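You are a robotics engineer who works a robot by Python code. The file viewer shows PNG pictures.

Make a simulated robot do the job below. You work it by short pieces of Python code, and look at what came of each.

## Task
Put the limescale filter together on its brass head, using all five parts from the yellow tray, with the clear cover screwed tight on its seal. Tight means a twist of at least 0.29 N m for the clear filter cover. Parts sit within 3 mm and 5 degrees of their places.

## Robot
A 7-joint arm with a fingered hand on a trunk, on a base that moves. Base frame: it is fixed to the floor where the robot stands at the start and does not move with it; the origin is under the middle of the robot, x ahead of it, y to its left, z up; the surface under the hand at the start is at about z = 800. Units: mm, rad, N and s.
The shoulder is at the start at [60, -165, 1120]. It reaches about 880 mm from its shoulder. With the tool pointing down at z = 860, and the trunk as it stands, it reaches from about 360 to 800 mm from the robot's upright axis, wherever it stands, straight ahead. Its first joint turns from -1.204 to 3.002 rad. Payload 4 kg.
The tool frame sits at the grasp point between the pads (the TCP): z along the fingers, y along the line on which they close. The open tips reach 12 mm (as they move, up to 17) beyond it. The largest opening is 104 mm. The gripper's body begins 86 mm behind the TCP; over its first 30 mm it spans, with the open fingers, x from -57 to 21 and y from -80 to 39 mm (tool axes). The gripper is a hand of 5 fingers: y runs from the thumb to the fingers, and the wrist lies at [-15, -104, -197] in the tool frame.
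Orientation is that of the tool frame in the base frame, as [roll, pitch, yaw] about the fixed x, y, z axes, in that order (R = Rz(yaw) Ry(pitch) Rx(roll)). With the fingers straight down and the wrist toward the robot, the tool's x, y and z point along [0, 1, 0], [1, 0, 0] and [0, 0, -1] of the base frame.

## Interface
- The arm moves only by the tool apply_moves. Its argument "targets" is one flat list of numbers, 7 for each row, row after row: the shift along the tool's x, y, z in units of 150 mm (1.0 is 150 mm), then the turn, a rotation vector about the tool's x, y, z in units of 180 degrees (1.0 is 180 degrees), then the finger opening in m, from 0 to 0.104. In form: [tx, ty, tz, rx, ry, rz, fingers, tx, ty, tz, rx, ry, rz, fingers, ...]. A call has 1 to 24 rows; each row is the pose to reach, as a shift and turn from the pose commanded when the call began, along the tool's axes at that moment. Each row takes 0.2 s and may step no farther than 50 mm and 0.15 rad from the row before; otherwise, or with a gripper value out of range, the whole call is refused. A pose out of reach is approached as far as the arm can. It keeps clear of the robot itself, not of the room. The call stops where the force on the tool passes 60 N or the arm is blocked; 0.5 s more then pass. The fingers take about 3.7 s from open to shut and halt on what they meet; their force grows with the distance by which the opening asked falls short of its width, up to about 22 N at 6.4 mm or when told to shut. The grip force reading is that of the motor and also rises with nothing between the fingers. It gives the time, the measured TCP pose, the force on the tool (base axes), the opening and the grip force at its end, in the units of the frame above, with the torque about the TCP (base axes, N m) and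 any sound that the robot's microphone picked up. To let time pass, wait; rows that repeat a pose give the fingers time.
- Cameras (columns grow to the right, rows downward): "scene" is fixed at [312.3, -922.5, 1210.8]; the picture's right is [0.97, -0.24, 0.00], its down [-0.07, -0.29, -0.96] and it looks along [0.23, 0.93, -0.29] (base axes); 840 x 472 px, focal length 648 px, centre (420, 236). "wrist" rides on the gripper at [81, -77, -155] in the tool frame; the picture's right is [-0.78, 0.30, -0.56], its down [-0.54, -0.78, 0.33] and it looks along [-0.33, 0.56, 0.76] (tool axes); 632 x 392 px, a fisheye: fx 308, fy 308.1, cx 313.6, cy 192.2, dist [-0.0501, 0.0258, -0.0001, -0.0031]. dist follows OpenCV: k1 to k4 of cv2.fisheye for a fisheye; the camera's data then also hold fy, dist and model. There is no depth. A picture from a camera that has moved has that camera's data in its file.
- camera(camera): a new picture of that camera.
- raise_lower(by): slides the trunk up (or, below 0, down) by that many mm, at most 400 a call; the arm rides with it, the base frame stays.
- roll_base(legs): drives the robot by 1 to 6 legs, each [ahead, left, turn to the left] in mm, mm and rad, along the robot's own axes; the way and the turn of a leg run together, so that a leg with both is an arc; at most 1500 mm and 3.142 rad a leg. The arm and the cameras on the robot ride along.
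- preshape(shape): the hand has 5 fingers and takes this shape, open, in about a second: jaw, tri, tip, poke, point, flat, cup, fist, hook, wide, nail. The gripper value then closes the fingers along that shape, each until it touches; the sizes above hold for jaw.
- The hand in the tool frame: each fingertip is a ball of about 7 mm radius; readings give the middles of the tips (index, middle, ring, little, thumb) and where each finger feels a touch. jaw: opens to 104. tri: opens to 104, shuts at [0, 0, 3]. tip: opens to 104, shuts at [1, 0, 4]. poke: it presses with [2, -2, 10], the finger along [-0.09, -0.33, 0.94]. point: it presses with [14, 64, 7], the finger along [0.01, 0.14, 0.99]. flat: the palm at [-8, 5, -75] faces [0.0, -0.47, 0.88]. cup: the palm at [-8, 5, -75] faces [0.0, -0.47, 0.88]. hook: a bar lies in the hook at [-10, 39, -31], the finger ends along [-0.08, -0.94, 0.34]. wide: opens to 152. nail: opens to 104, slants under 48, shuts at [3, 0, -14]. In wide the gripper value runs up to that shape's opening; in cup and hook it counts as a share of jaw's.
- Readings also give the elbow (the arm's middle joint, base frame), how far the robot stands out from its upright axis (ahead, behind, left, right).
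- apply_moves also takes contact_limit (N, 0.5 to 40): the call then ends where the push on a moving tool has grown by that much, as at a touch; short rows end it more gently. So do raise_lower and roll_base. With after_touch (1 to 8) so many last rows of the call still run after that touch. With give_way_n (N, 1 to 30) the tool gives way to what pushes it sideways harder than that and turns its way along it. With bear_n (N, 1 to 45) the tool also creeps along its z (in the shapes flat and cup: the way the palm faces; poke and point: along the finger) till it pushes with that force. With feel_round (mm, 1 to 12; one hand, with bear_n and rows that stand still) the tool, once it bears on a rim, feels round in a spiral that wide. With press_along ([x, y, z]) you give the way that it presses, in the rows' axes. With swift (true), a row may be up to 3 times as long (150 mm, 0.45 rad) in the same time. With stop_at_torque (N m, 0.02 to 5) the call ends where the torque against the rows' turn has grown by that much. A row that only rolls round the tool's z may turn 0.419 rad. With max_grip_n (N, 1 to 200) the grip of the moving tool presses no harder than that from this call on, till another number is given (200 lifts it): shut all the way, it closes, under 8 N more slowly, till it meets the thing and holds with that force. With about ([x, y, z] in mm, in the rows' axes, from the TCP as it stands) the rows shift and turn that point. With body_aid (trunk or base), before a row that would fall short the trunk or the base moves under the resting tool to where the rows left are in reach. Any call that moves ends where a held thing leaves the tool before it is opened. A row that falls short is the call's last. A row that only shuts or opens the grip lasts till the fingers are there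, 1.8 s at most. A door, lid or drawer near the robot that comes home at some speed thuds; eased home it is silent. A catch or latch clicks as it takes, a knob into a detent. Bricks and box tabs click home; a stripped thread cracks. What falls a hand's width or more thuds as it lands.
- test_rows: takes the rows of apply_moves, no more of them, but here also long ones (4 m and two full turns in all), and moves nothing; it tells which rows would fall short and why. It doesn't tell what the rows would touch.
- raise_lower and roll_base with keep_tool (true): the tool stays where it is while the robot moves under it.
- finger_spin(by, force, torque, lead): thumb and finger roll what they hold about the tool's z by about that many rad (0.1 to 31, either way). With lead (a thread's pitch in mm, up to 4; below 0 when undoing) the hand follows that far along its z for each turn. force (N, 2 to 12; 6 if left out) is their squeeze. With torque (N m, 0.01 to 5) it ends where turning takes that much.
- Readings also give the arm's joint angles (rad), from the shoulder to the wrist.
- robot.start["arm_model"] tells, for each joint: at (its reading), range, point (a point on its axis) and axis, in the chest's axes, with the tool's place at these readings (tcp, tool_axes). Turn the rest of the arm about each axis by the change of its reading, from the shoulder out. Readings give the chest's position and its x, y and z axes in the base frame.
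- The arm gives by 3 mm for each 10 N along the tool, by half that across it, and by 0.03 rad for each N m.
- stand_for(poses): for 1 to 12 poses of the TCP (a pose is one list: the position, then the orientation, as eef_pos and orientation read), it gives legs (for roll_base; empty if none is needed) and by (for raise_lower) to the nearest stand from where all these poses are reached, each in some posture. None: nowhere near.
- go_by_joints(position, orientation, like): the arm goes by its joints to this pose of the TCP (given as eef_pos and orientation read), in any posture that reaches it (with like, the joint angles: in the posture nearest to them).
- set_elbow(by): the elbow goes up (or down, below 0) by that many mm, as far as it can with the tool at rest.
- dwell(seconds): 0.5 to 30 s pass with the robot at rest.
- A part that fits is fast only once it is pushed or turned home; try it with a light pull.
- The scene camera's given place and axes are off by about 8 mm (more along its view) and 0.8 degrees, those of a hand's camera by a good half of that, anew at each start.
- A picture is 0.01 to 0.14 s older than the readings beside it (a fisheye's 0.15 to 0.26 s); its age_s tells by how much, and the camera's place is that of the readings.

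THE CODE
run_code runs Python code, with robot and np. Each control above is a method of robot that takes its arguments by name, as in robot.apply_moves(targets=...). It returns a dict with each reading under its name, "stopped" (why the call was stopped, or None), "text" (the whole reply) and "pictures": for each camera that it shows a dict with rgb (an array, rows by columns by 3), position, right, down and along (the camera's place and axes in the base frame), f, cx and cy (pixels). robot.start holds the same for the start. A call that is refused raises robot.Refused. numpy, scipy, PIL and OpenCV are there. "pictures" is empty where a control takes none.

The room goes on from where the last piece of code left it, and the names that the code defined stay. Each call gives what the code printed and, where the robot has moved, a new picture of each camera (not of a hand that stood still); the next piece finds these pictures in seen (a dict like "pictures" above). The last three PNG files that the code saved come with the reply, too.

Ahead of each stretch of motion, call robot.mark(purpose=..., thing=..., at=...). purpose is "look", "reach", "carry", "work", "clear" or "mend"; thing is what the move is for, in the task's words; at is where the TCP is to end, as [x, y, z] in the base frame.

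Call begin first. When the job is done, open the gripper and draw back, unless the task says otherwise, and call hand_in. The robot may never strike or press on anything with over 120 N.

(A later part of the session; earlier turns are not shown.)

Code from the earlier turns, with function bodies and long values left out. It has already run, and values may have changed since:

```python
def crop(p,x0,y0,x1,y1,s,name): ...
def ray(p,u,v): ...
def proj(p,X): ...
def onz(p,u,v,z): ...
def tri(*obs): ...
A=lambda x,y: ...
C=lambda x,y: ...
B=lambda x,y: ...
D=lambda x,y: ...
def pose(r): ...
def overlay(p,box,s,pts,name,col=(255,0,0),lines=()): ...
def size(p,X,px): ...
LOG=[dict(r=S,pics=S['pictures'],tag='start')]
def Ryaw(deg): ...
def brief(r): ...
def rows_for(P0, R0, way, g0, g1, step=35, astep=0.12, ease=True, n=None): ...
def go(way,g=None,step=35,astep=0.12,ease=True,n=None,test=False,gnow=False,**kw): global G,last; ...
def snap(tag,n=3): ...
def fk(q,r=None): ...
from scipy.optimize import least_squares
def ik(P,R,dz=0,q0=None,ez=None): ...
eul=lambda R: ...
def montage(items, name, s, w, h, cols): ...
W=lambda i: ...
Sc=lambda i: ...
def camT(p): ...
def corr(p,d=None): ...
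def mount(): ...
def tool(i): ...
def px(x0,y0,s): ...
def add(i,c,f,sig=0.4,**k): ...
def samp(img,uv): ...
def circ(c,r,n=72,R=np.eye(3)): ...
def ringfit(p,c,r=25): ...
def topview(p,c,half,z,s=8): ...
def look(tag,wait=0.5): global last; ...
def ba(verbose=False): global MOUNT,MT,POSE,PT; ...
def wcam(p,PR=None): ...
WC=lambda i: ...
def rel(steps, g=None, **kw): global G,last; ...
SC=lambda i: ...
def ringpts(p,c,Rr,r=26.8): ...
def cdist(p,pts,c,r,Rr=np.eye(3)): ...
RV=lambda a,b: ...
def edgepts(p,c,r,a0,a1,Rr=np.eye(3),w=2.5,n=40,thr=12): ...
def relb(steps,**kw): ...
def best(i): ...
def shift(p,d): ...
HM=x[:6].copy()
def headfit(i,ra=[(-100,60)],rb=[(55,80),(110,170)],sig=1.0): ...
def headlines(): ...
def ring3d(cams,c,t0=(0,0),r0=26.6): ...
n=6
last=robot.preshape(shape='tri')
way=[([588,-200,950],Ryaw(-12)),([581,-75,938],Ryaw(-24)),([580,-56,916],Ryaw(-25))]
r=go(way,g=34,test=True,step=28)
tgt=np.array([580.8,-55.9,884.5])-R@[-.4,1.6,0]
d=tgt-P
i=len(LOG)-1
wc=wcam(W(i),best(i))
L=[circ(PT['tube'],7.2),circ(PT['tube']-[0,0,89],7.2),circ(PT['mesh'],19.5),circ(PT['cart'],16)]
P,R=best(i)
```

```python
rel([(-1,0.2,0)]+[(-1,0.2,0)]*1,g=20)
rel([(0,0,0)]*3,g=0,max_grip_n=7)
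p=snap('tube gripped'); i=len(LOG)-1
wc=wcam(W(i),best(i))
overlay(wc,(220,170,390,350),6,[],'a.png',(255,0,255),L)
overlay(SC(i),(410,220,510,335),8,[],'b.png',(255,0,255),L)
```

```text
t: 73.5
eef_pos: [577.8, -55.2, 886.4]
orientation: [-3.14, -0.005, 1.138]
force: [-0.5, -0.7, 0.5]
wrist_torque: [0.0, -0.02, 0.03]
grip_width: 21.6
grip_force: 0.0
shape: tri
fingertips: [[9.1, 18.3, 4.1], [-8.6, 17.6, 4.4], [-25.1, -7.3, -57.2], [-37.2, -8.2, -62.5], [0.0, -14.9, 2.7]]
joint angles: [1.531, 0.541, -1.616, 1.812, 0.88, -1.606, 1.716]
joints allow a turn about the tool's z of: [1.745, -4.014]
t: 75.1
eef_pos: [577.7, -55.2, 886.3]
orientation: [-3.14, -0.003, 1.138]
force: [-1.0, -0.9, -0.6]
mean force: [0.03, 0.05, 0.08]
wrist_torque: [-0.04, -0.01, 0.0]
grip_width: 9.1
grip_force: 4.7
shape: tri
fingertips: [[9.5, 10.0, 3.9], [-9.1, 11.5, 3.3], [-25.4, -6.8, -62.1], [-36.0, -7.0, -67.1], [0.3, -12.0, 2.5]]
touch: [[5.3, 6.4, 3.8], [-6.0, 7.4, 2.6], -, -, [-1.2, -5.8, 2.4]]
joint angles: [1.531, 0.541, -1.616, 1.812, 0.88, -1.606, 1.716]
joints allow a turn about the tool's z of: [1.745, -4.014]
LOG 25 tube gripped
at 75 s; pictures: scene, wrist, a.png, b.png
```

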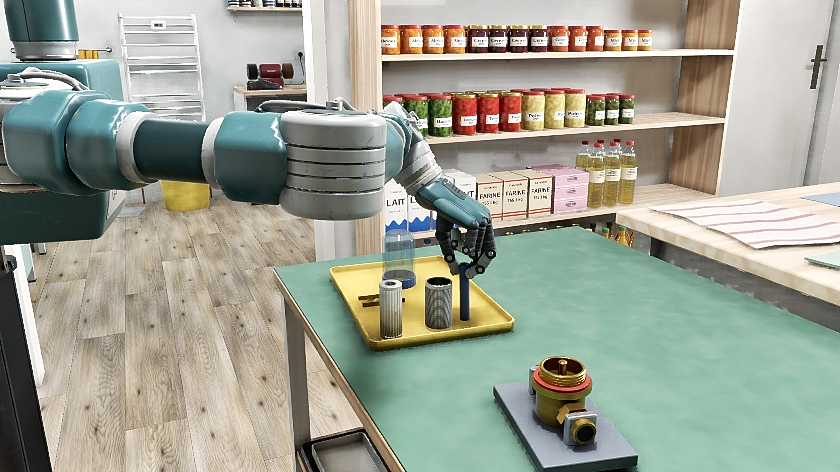

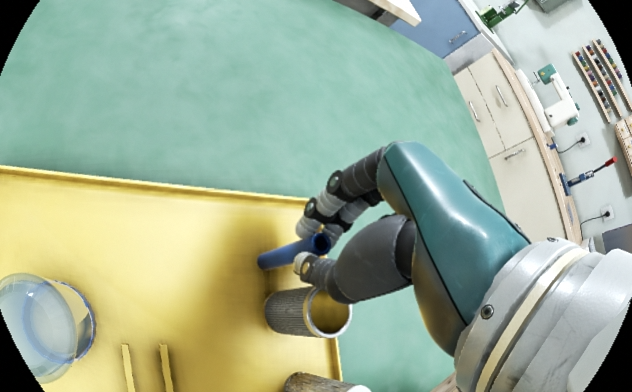

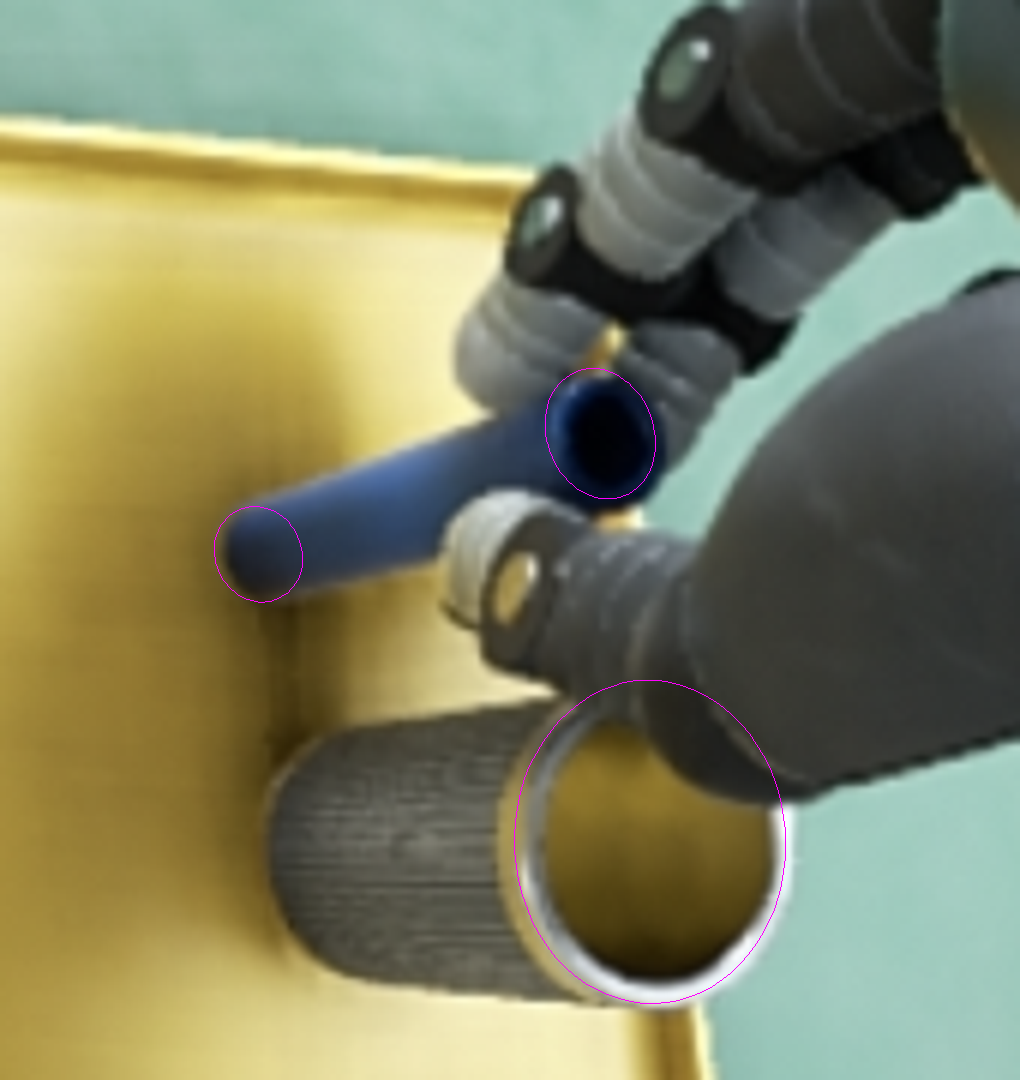

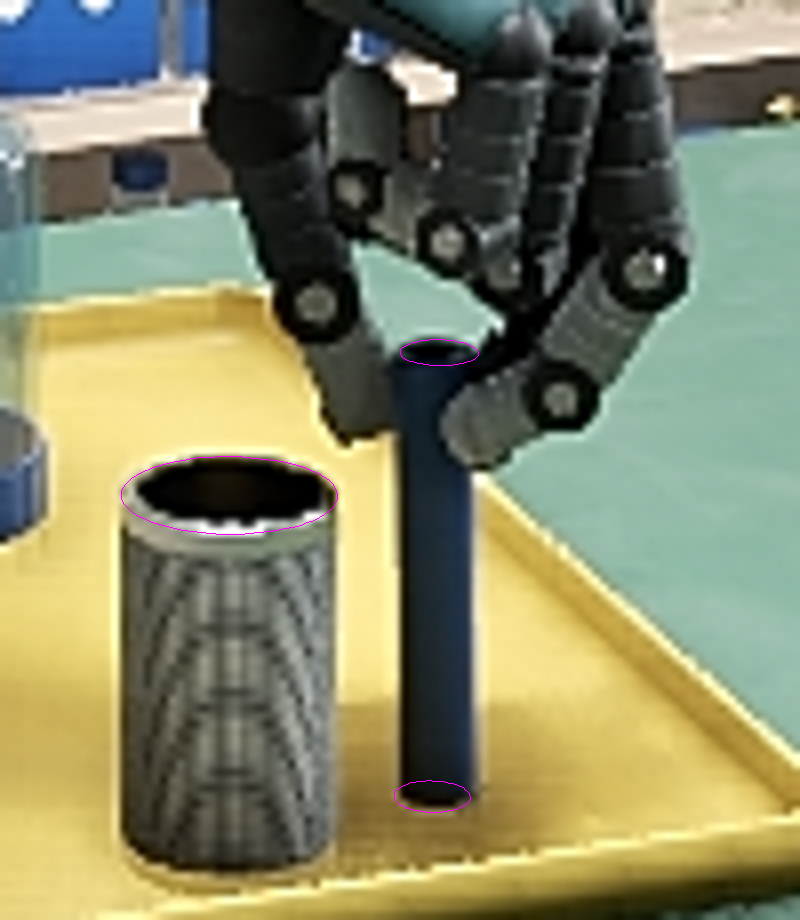

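```python
def sil(p,b,Rr,r,h0,h1,side,n=25):
    ax=Rr[:,2]; v=p['position']-b; v=v-ax*(v@ax); D=np.linalg.norm(v); v/=D; w=np.cross(ax,v)
    u=v*r/D+side*w*np.sqrt(1-(r/D)**2)
    return b+r*u+np.linspace(h0,h1,n)[:,None]*ax
def arc(p,b,Rr,r,h,a0,a1,n=25):
    ax=Rr[:,2]; v=p['position']-b; v=v-ax*(v@ax); v/=np.linalg.norm(v); w=np.cross(ax,v)
    a=np.radians(np.linspace(a0,a1,n))[:,None]; return b+h*ax+r*(np.cos(a)*v+np.sin(a)*w)
def curve(p,x,f,ext=0,n=25):
    b=x[:3];Rr=RV(*x[3:5])
    if f[0]=='s': return sil(p,b,Rr,f[1]+x[5],f[2]-ext,f[3]+ext,f[4],n)
    return arc(p,b,Rr,f[1]+x[5],f[2],f[3]-ext*2,f[4]+ext*2,n)
def findedge(p,X,w,thr=14):
    uv=proj(p,X); t=np.gradient(uv,axis=0); t/=np.linalg.norm(t,axis=1)[:,None]; out=[]; s=np.arange(-w,w+.01,.1)
    for u,tt in zip(uv,t):
        nn=np.array([-tt[1],tt[0]])
        g=np.linalg.norm(samp(p['rgb'],u+(s+.6)[:,None]*nn)-samp(p['rgb'],u+(s-.6)[:,None]*nn),axis=1); j=g.argmax()
        if 2<j<len(s)-3 and g[j]>thr:
            ww=np.clip(g-.6*g[j],0,None)*(np.abs(s-s[j])<1.0); out.append(u+nn*(ww@s)/ww.sum())
    return np.array(out).reshape(-1,2)
def pdist(uv,pts):
    a=uv[:-1];b=uv[1:]
    j=np.argmin(((pts[:,None]-(a+b)[None]/2)**2).sum(-1),1); t=b[j]-a[j]; t/=np.linalg.norm(t,axis=1)[:,None]
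    d=pts-a[j]; return d[:,0]*t[:,1]-d[:,1]*t[:,0]
def cylfit(feats,b,t0=(0,0),ws=(5,4,2.5,1.8,1.8)):
    x=np.r_[b,t0,0.]
    for w in ws:
        E=[findedge(p,curve(p,x,f),w) for p,f in feats]
        s=least_squares(lambda x:np.concatenate([[x[5]*3,x[3]*5,x[4]*5]]+[pdist(proj(p,curve(p,x,f,6,60)),e) for (p,f),e in zip(feats,E) if len(e)]),x,loss='soft_l1',f_scale=.4,x_scale=[1,1,1,.02,.02,1]); x=s.x
    print('cyl',x,[len(e) for e in E],'res',round(s.fun.std(),2),'bottom-head',(x[:3]-HM[:3]).round(2)); return x
def showfit(feats,x,cams,boxes,extra=()):
    for p,(box,s,nm) in zip(cams,boxes):
        overlay(p,box,s,[],nm,(255,0,255),[curve(q,x,f) for q,f in feats if q is p]+list(extra))
robot.mark(purpose='carry',thing='blue tube',at=[593,-353,944])
way=[([579,-56,925],Ryaw(-25)),([584,-85,968],Ryaw(-21)),([590,-220,995],Ryaw(-5)),([592.5,-335,990],Ryaw(8)),([592.5,-353,977],Ryaw(10))]
r=go(way,test=True,step=28)
if 'every row' in r['text']:
    go(way,step=28)
    p=look('tube over pin'); i=len(LOG)-1
    crop(W(i),200,200,360,320,7,'a.png'); crop(Sc(i),500,240,630,410,6,'b.png')
```

```text
every row is in reach
fingertips at the last pose, as now bent (base frame): [[602.0, -343.0, 972.0], [607.0, -360.0, 973.0], [591.0, -379.0, 1038.0], [593.0, -390.0, 1043.0], [582.0, -355.0, 973.0]]
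t: 79.1
eef_pos: [594.8, -353.1, 974.8]
orientation: [-3.141, 0.001, 1.743]
force: [0.5, -0.4, -0.4]
wrist_torque: [-0.01, 0.01, -0.02]
grip_width: 10.7
grip_force: 5.1
shape: tri
fingertips: [[9.5, 10.0, 3.9], [-9.1, 11.5, 3.3], [-24.7, -5.3, -64.0], [-37.7, -6.3, -68.8], [-0.3, -11.9, 2.1]]
touch: [[5.7, 7.1, 4.2], [-5.9, 7.7, 2.9], -, -, [-0.9, -5.5, 2.3]]
joint angles: [1.562, 1.232, -1.396, 1.609, 1.429, -1.107, 0.227]
joints allow a turn about the tool's z of: [2.967, -1.745]
settled [594.9, -353.0, 975.0] [-3.141, 0.003, 1.743] [-0.25, 0.22, -0.16]
LOG 26 tube over pin
cam-derived [ 595.586 -352.794  976.061] [-3.14   0.003  1.742]
at 80 s; pictures: scene, wrist, a.png, b.png
```

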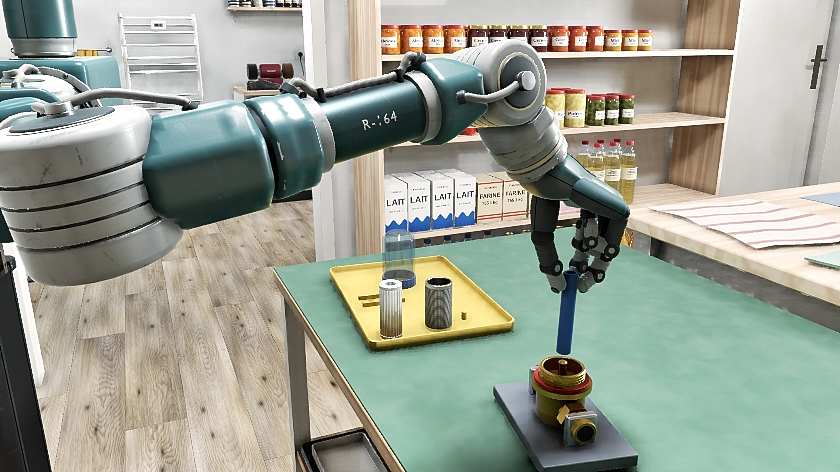

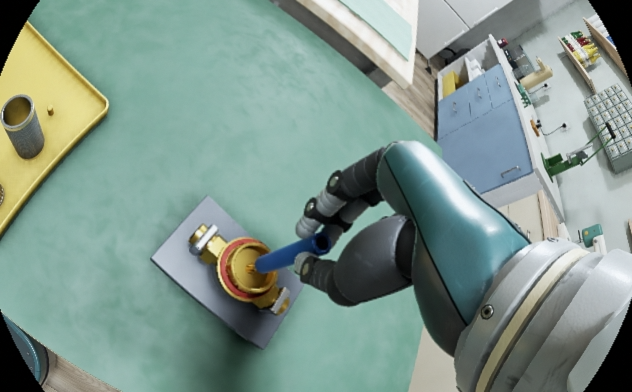

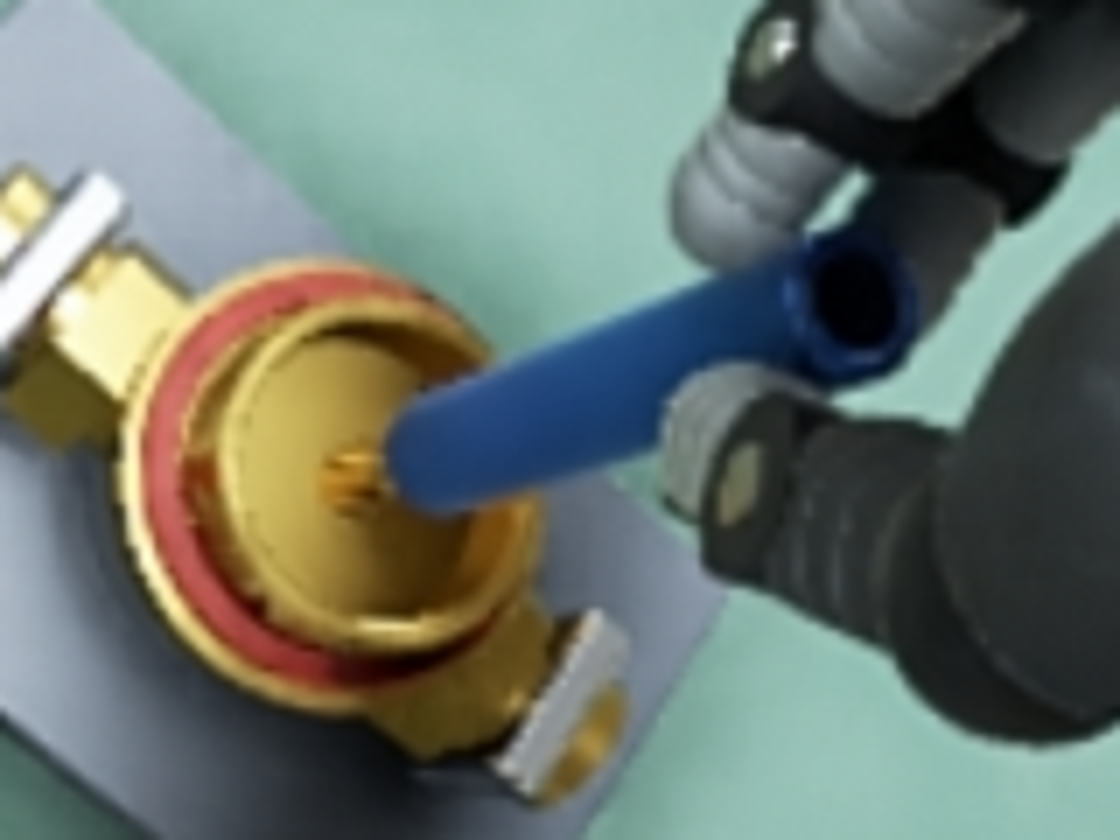

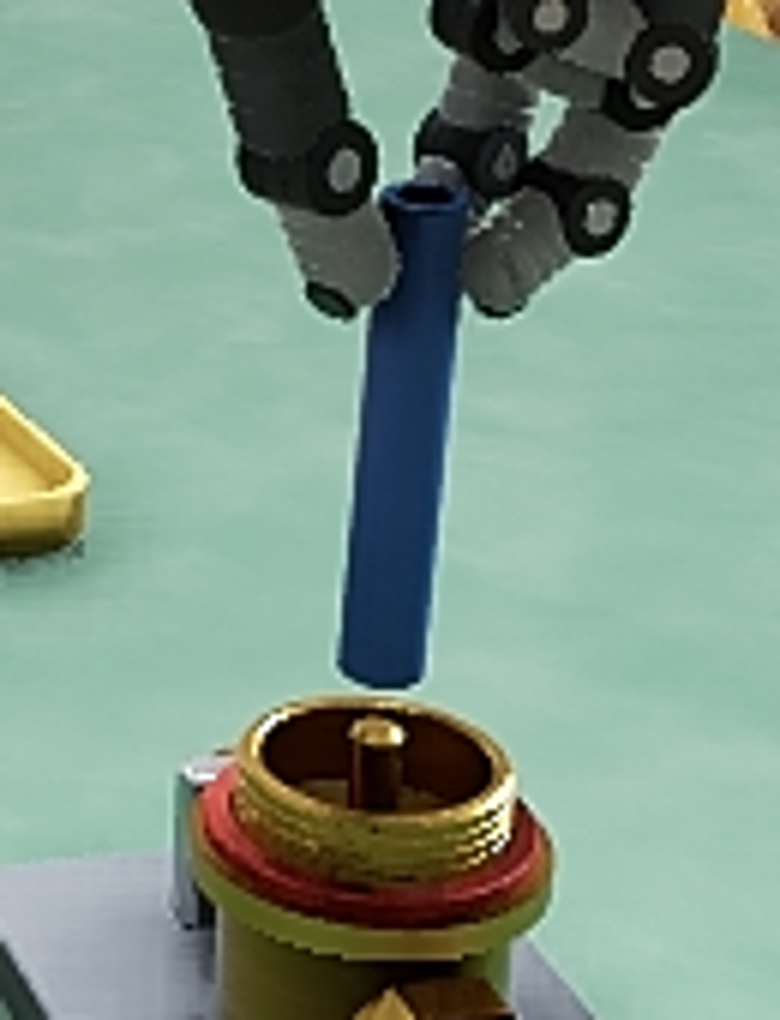

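```python
def tubefit(i,b=None,t0=(0,0)):
    wc,PR=headfit(i,ra=[(10,50),(200,260)],rb=[(20,70),(110,220)]); sc_=SC(i)
    F=[(sc_,('s',7.2,4,62,1)),(sc_,('s',7.2,4,62,-1)),(sc_,('a',7.2,0,-70,70)),(wc,('s',7.2,3,62,1)),(wc,('s',7.2,3,52,-1)),(wc,('a',7.2,0,-80,80))]
    x=cylfit(F,PR[0]+PR[1]@[0,1.5,81.5] if b is None else b,t0)
    showfit(F,x,[wc,sc_],[((205,220,345,310),8,'a.png'),((520,265,610,400),7,'b.png')],headlines()+[circ(x[:3]+RV(*x[3:5])[:,2]*89,7.2,72,RV(*x[3:5]))])
    print('bottom in tool',PR[1].T@(x[:3]-PR[0]))
    return x,PR
x,PR=tubefit(i)
```

```text
tool shift [-0.751 -0.207 -0.822] res 0.8287717982107408 TCP [ 594.492 -353.104  974.708]
cyl [ 593.64  -352.973  895.351    0.002    0.03     0.112] [25, 25, 25, 21, 25, 24] res 0.31 bottom-head [-0.35  0.09 17.28]
bottom in tool [ 0.501 -0.715 79.357]
at 80 s; pictures: a.png, b.png
```

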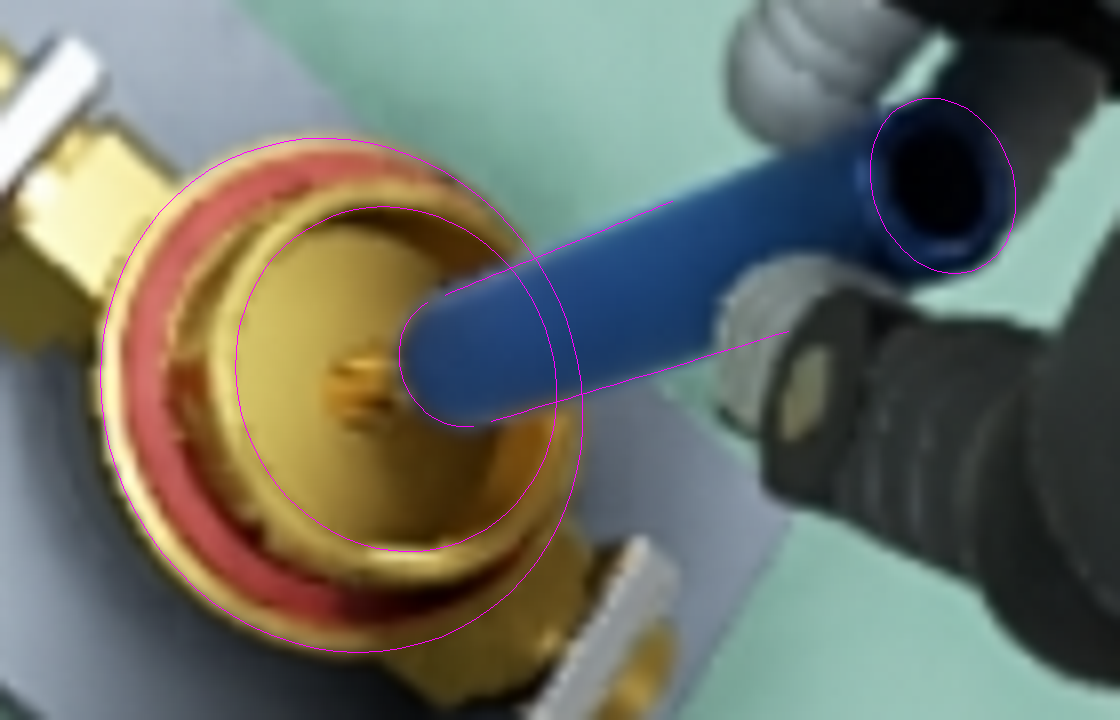

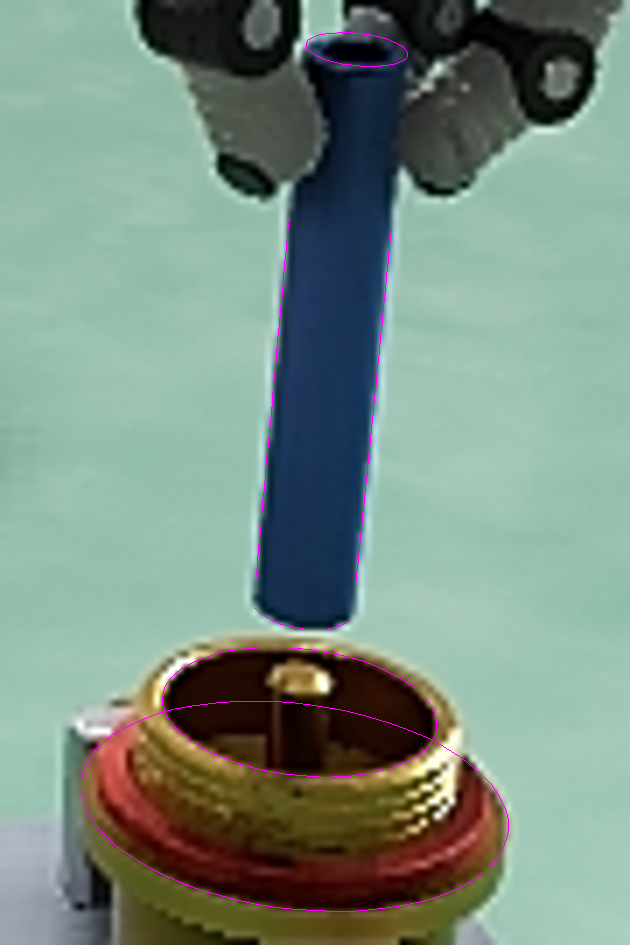

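```python
d=np.array([.35,-.1,-9.3,-.002,-.03,0])
relb([d*k for k in(.3,.65,.9,1)],about=[.5,-.7,79.4])
p=look('tube at pin'); i=len(LOG)-1
x,PR=tubefit(i,b=[594,-353,886])
```

```text
t: 80.6
eef_pos: [591.7, -354.4, 966.1]
orientation: [3.114, 0.005, 1.743]
force: [-0.5, 0.3, -0.3]
wrist_torque: [0.02, 0.02, -0.03]
grip_width: 10.7
grip_force: 5.2
shape: tri
fingertips: [[9.5, 10.0, 3.9], [-9.1, 11.5, 3.3], [-24.7, -5.3, -64.0], [-37.7, -6.3, -68.8], [-0.3, -11.9, 2.1]]
touch: [[4.9, 7.0, 3.6], [-6.1, 6.5, 3.2], -, -, [-0.6, -5.6, 1.3]]
joint angles: [1.538, 1.262, -1.4, 1.651, 1.408, -1.052, 0.244]
joints allow a turn about the tool's z of: [3.142, -1.92]
settled [591.7, -354.3, 966.2] [3.114, 0.005, 1.743] [-0.21, 0.13, -0.22]
LOG 27 tube at pin
cam-derived [ 591.499 -353.583  967.04 ] [3.113 0.006 1.743]
tool shift [-0.225 -0.049 -1.403] res 0.5930114891422048 TCP [ 591.375 -353.99   965.217]
cyl [ 592.257 -353.16   887.308    0.004   -0.001    0.148] [25, 25, 21, 22, 25, 23] res 0.36 bottom-head [-1.73 -0.1   9.24]
bottom in tool [ 1.081 -1.181 77.902]
at 81 s; pictures: scene, wrist, a.png, b.png
```

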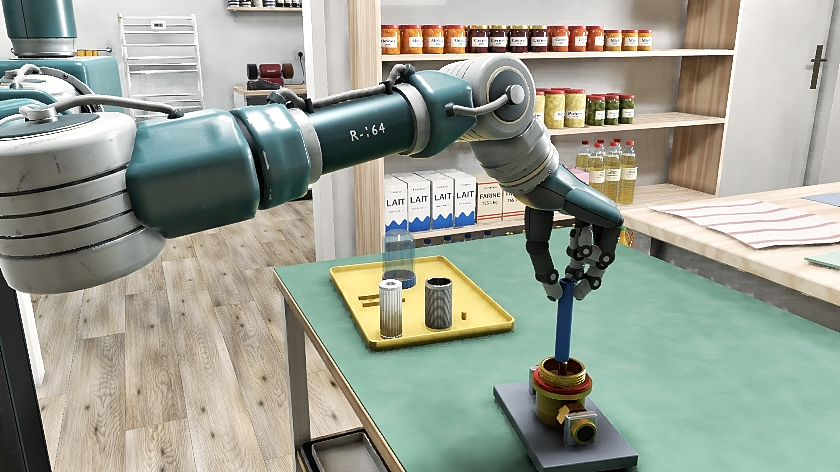

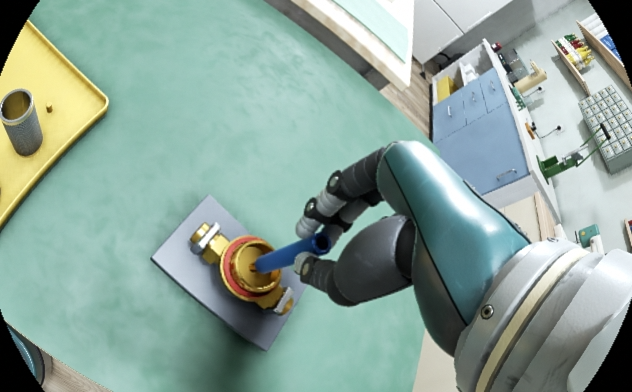

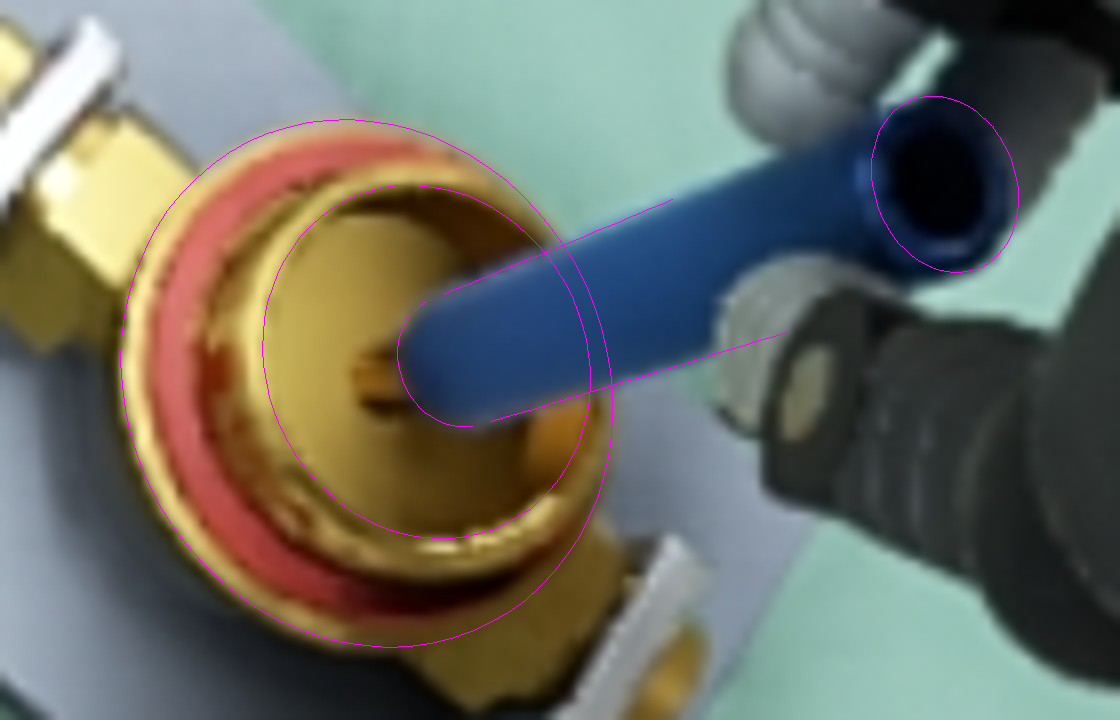

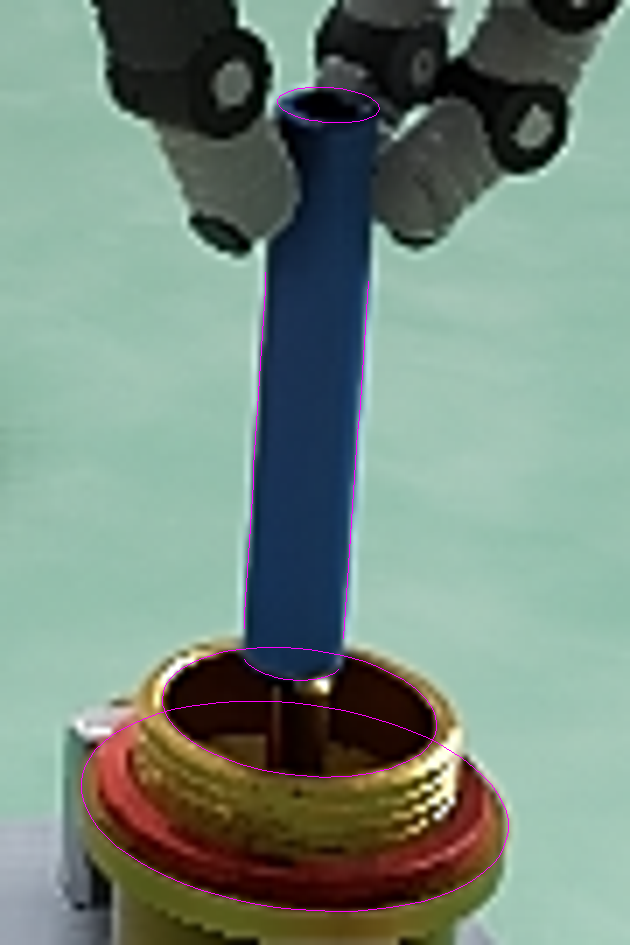

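```python
relb([(1.0,.2,-.6),(1.4,.3,-1.6)])
p=look('tube at pin 2'); i=len(LOG)-1
x,PR=tubefit(i,b=[594,-353,885])
```

```text
t: 81.9
eef_pos: [592.7, -355.6, 964.6]
orientation: [3.114, 0.005, 1.743]
force: [0.0, -0.3, -0.1]
wrist_torque: [-0.02, -0.02, -0.02]
grip_width: 10.7
grip_force: 4.3
shape: tri
fingertips: [[9.5, 10.0, 3.9], [-9.1, 11.5, 3.3], [-24.7, -5.3, -64.0], [-37.7, -6.3, -68.8], [-0.3, -11.9, 2.1]]
touch: [[6.2, 6.6, 4.1], [-5.6, 6.4, 2.7], -, -, [-1.4, -5.9, 2.2]]
joint angles: [1.532, 1.26, -1.4, 1.644, 1.408, -1.049, 0.241]
joints allow a turn about the tool's z of: [3.142, -1.92]
settled [592.7, -355.4, 964.6] [3.114, 0.005, 1.743] [0.06, 0.24, 0.17]
LOG 28 tube at pin 2
cam-derived [ 593.578 -354.432  964.468] [3.114 0.006 1.743]
tool shift [-0.381  0.294 -1.906] res 0.5415396692617456 TCP [ 592.758 -354.623  962.628]
cyl [ 593.456 -353.755  885.148    0.003   -0.       0.144] [25, 25, 25, 21, 25, 25] res 0.33 bottom-head [-0.53 -0.69  7.08]
bottom in tool [ 1.163 -1.296 77.468]
at 82 s; pictures: scene, wrist, a.png, b.png
```

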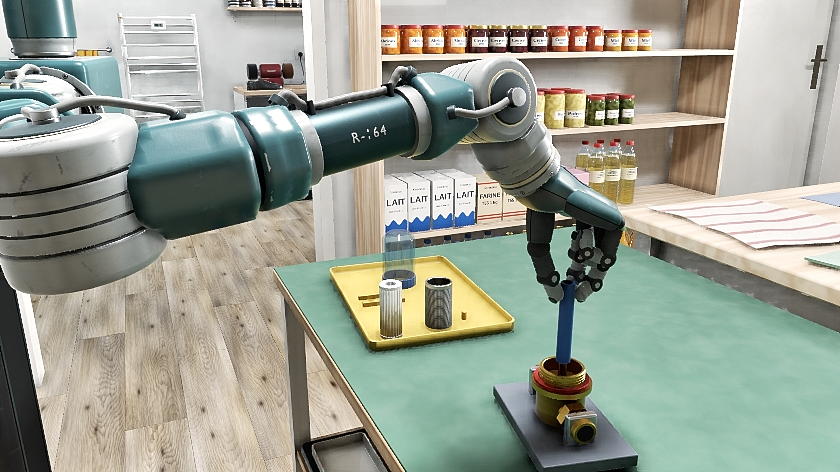

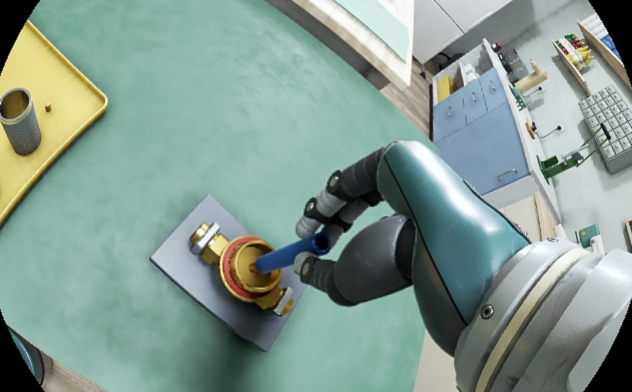

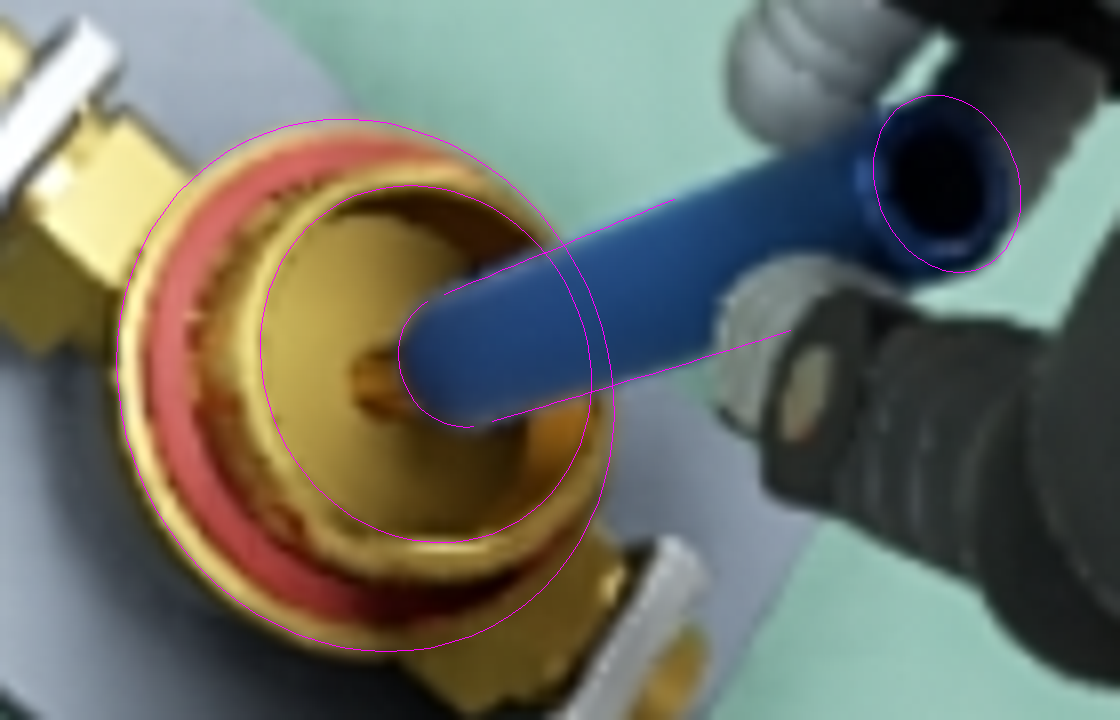

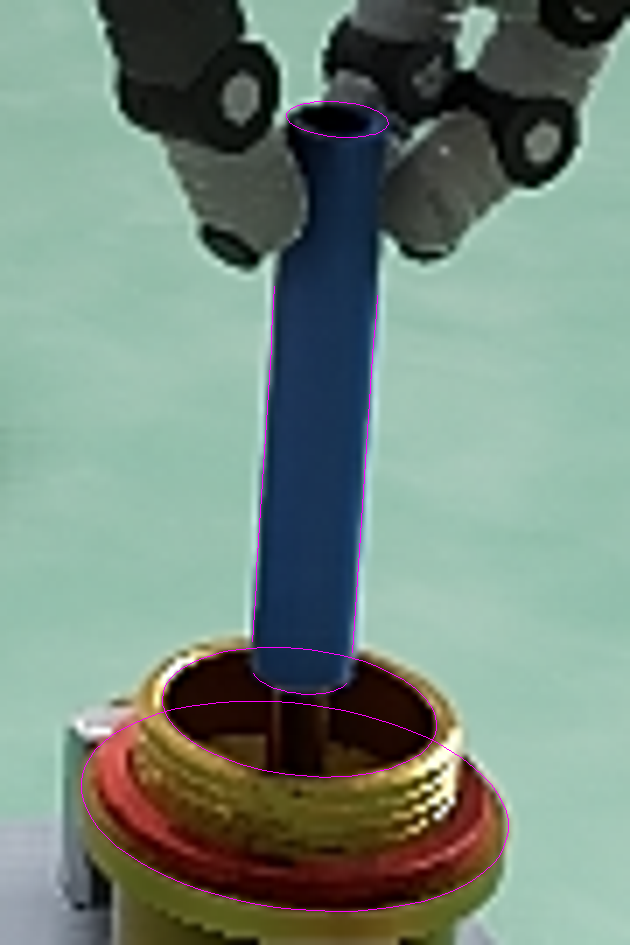

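```python
relb([(.3,.7,-z) for z in (1,2.2,3.5,5,7,9.5,12,14.5,17,19,20.5,22,23,24,25,26,27)],contact_limit=2.5)
p=look('tube down'); i=len(LOG)-1
crop(W(i),200,200,360,320,7,'a.png'); crop(Sc(i),500,250,630,410,6,'b.png')
```

```text
t: 86.4
eef_pos: [593.4, -352.0, 941.5]
orientation: [3.114, 0.005, 1.743]
force: [-0.3, -0.2, 1.5]
wrist_torque: [-0.01, -0.01, 0.06]
grip_width: 8.8
grip_force: 7.3
shape: tri
fingertips: [[9.7, 8.8, 3.7], [-8.7, 11.1, 2.9], [-24.9, -3.6, -65.1], [-36.8, -5.9, -69.8], [-0.1, -12.1, 3.3]]
touch: [[4.8, 5.7, 4.5], [-6.2, 6.7, 2.9], -, -, [-0.8, -6.2, 3.4]]
joint angles: [1.522, 1.26, -1.454, 1.648, 1.393, -0.986, 0.257]
joints allow a turn about the tool's z of: [3.142, -1.92]
stopped in row 17: the force on the tool changed by as much as was asked; the commanded pose now lies on the row's line, as far along as the tool got
settled [593.4, -352.0, 941.5] [3.114, 0.005, 1.743] [-0.05, 0.14, 1.4]
LOG 29 tube down
cam-derived [ 594.383 -352.556  943.018] [3.112 0.005 1.742]
at 87 s; pictures: scene, wrist, a.png, b.png
```

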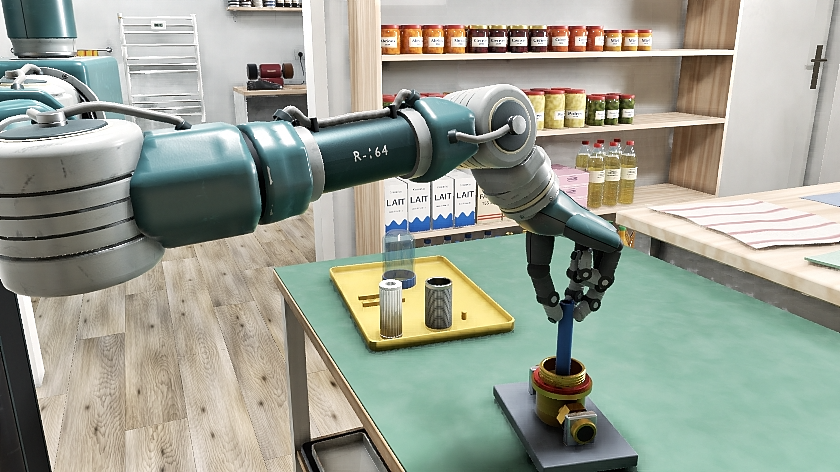

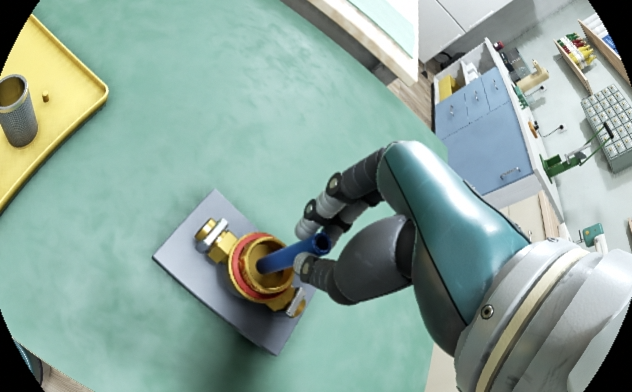

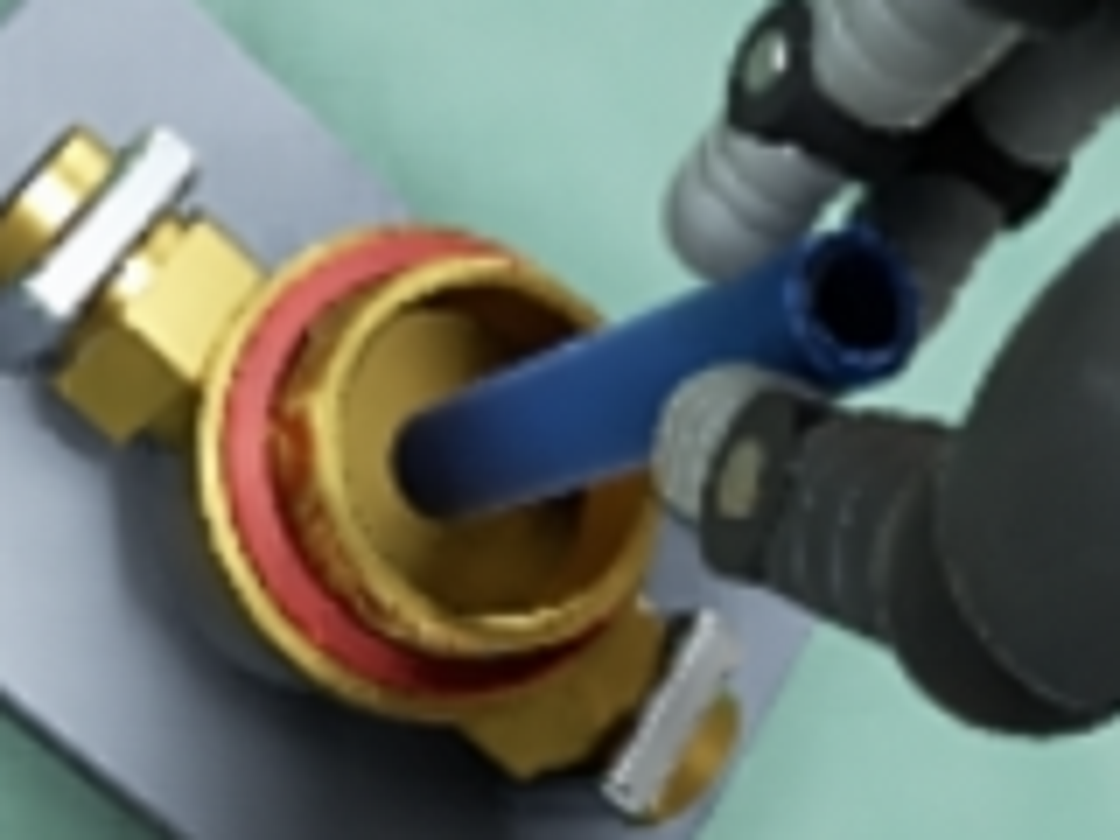

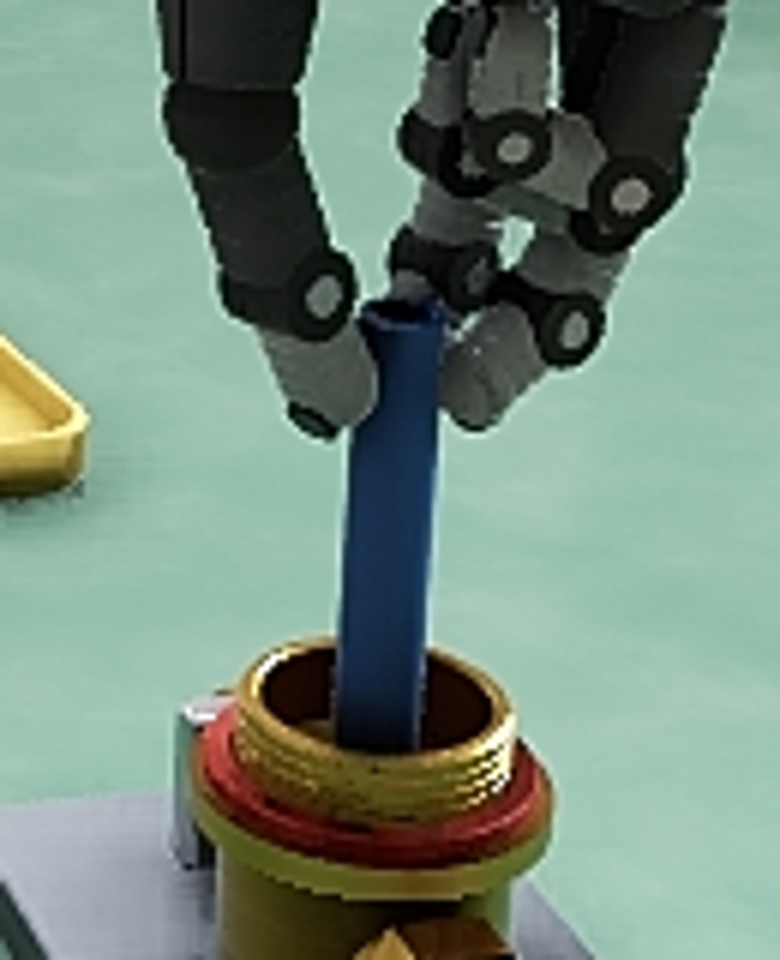

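```python
robot.mark(purpose='clear',thing='blue tube',at=[593,-352,980])
rel([(0,0,0)],g=30)
robot.mark(purpose='reach',thing='white filter cartridge',at=[462,-85,875])
P,R=pose(last)
way=[(P+[0,0,32],R),([580,-320,992],Ryaw(14)),([510,-180,965],Ryaw(36)),([467,-93,932],Ryaw(49)),([463,-85.5,912],Ryaw(50))]
r=go(way,g=50,test=True,step=28)
if 'every row' in r['text']:
    go(way,g=50,step=28)
    p=look('over cart'); i=len(LOG)-1
    wc=wcam(W(i),best(i))
    L=[circ(PT['cart'],16),circ(PT['cart'],8),circ(PT['cart']-[0,0,80],16),circ(PT['mesh'],19.5)]
    overlay(wc,(200,130,390,330),5,[],'a.png',(255,0,255),L)
    crop(Sc(i),500,270,630,420,6,'b.png')
```

```text
t: 88.6
eef_pos: [594.1, -352.3, 942.2]
orientation: [3.114, 0.005, 1.743]
force: [0.4, 0.6, 0.2]
mean force: [-0.02, 0.07, 0.5]
wrist_torque: [0.01, 0.02, -0.01]
grip_width: 31.1
grip_force: 0.0
shape: tri
fingertips: [[8.8, 22.4, 3.9], [-8.8, 21.2, 2.1], [-25.4, -6.7, -56.3], [-37.0, -8.6, -61.7], [-0.2, -23.0, 3.1]]
joint angles: [1.522, 1.264, -1.454, 1.651, 1.393, -0.984, 0.257]
joints allow a turn about the tool's z of: [3.142, -1.92]
every row is in reach
fingertips at the last pose, as now bent (base frame): [[469.0, -63.0, 906.0], [483.0, -75.0, 907.0], [476.0, -107.0, 966.0], [485.0, -115.0, 972.0], [447.0, -103.0, 907.0]]
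t: 92.2
eef_pos: [464.1, -87.4, 909.7]
orientation: [3.141, 0.003, 2.443]
force: [0.0, 0.5, -0.1]
wrist_torque: [-0.02, 0.01, -0.01]
grip_width: 49.3
grip_force: 0.1
shape: tri
fingertips: [[8.8, 32.1, 4.1], [-9.4, 32.5, 3.4], [-25.4, -6.7, -56.3], [-35.9, -8.0, -61.9], [0.3, -32.8, 2.7]]
joint angles: [1.454, 1.054, -1.468, 2.168, 1.347, -0.981, 0.284]
joints allow a turn about the tool's z of: [2.443, -3.316]
settled [464.2, -87.4, 910.0] [3.141, 0.003, 2.443] [-0.05, 0.15, 0.14]
LOG 30 over cart
cam-derived [462.639 -88.089 909.632] [-3.14   0.002  2.443]
at 93 s; pictures: scene, wrist, a.png, b.png
```

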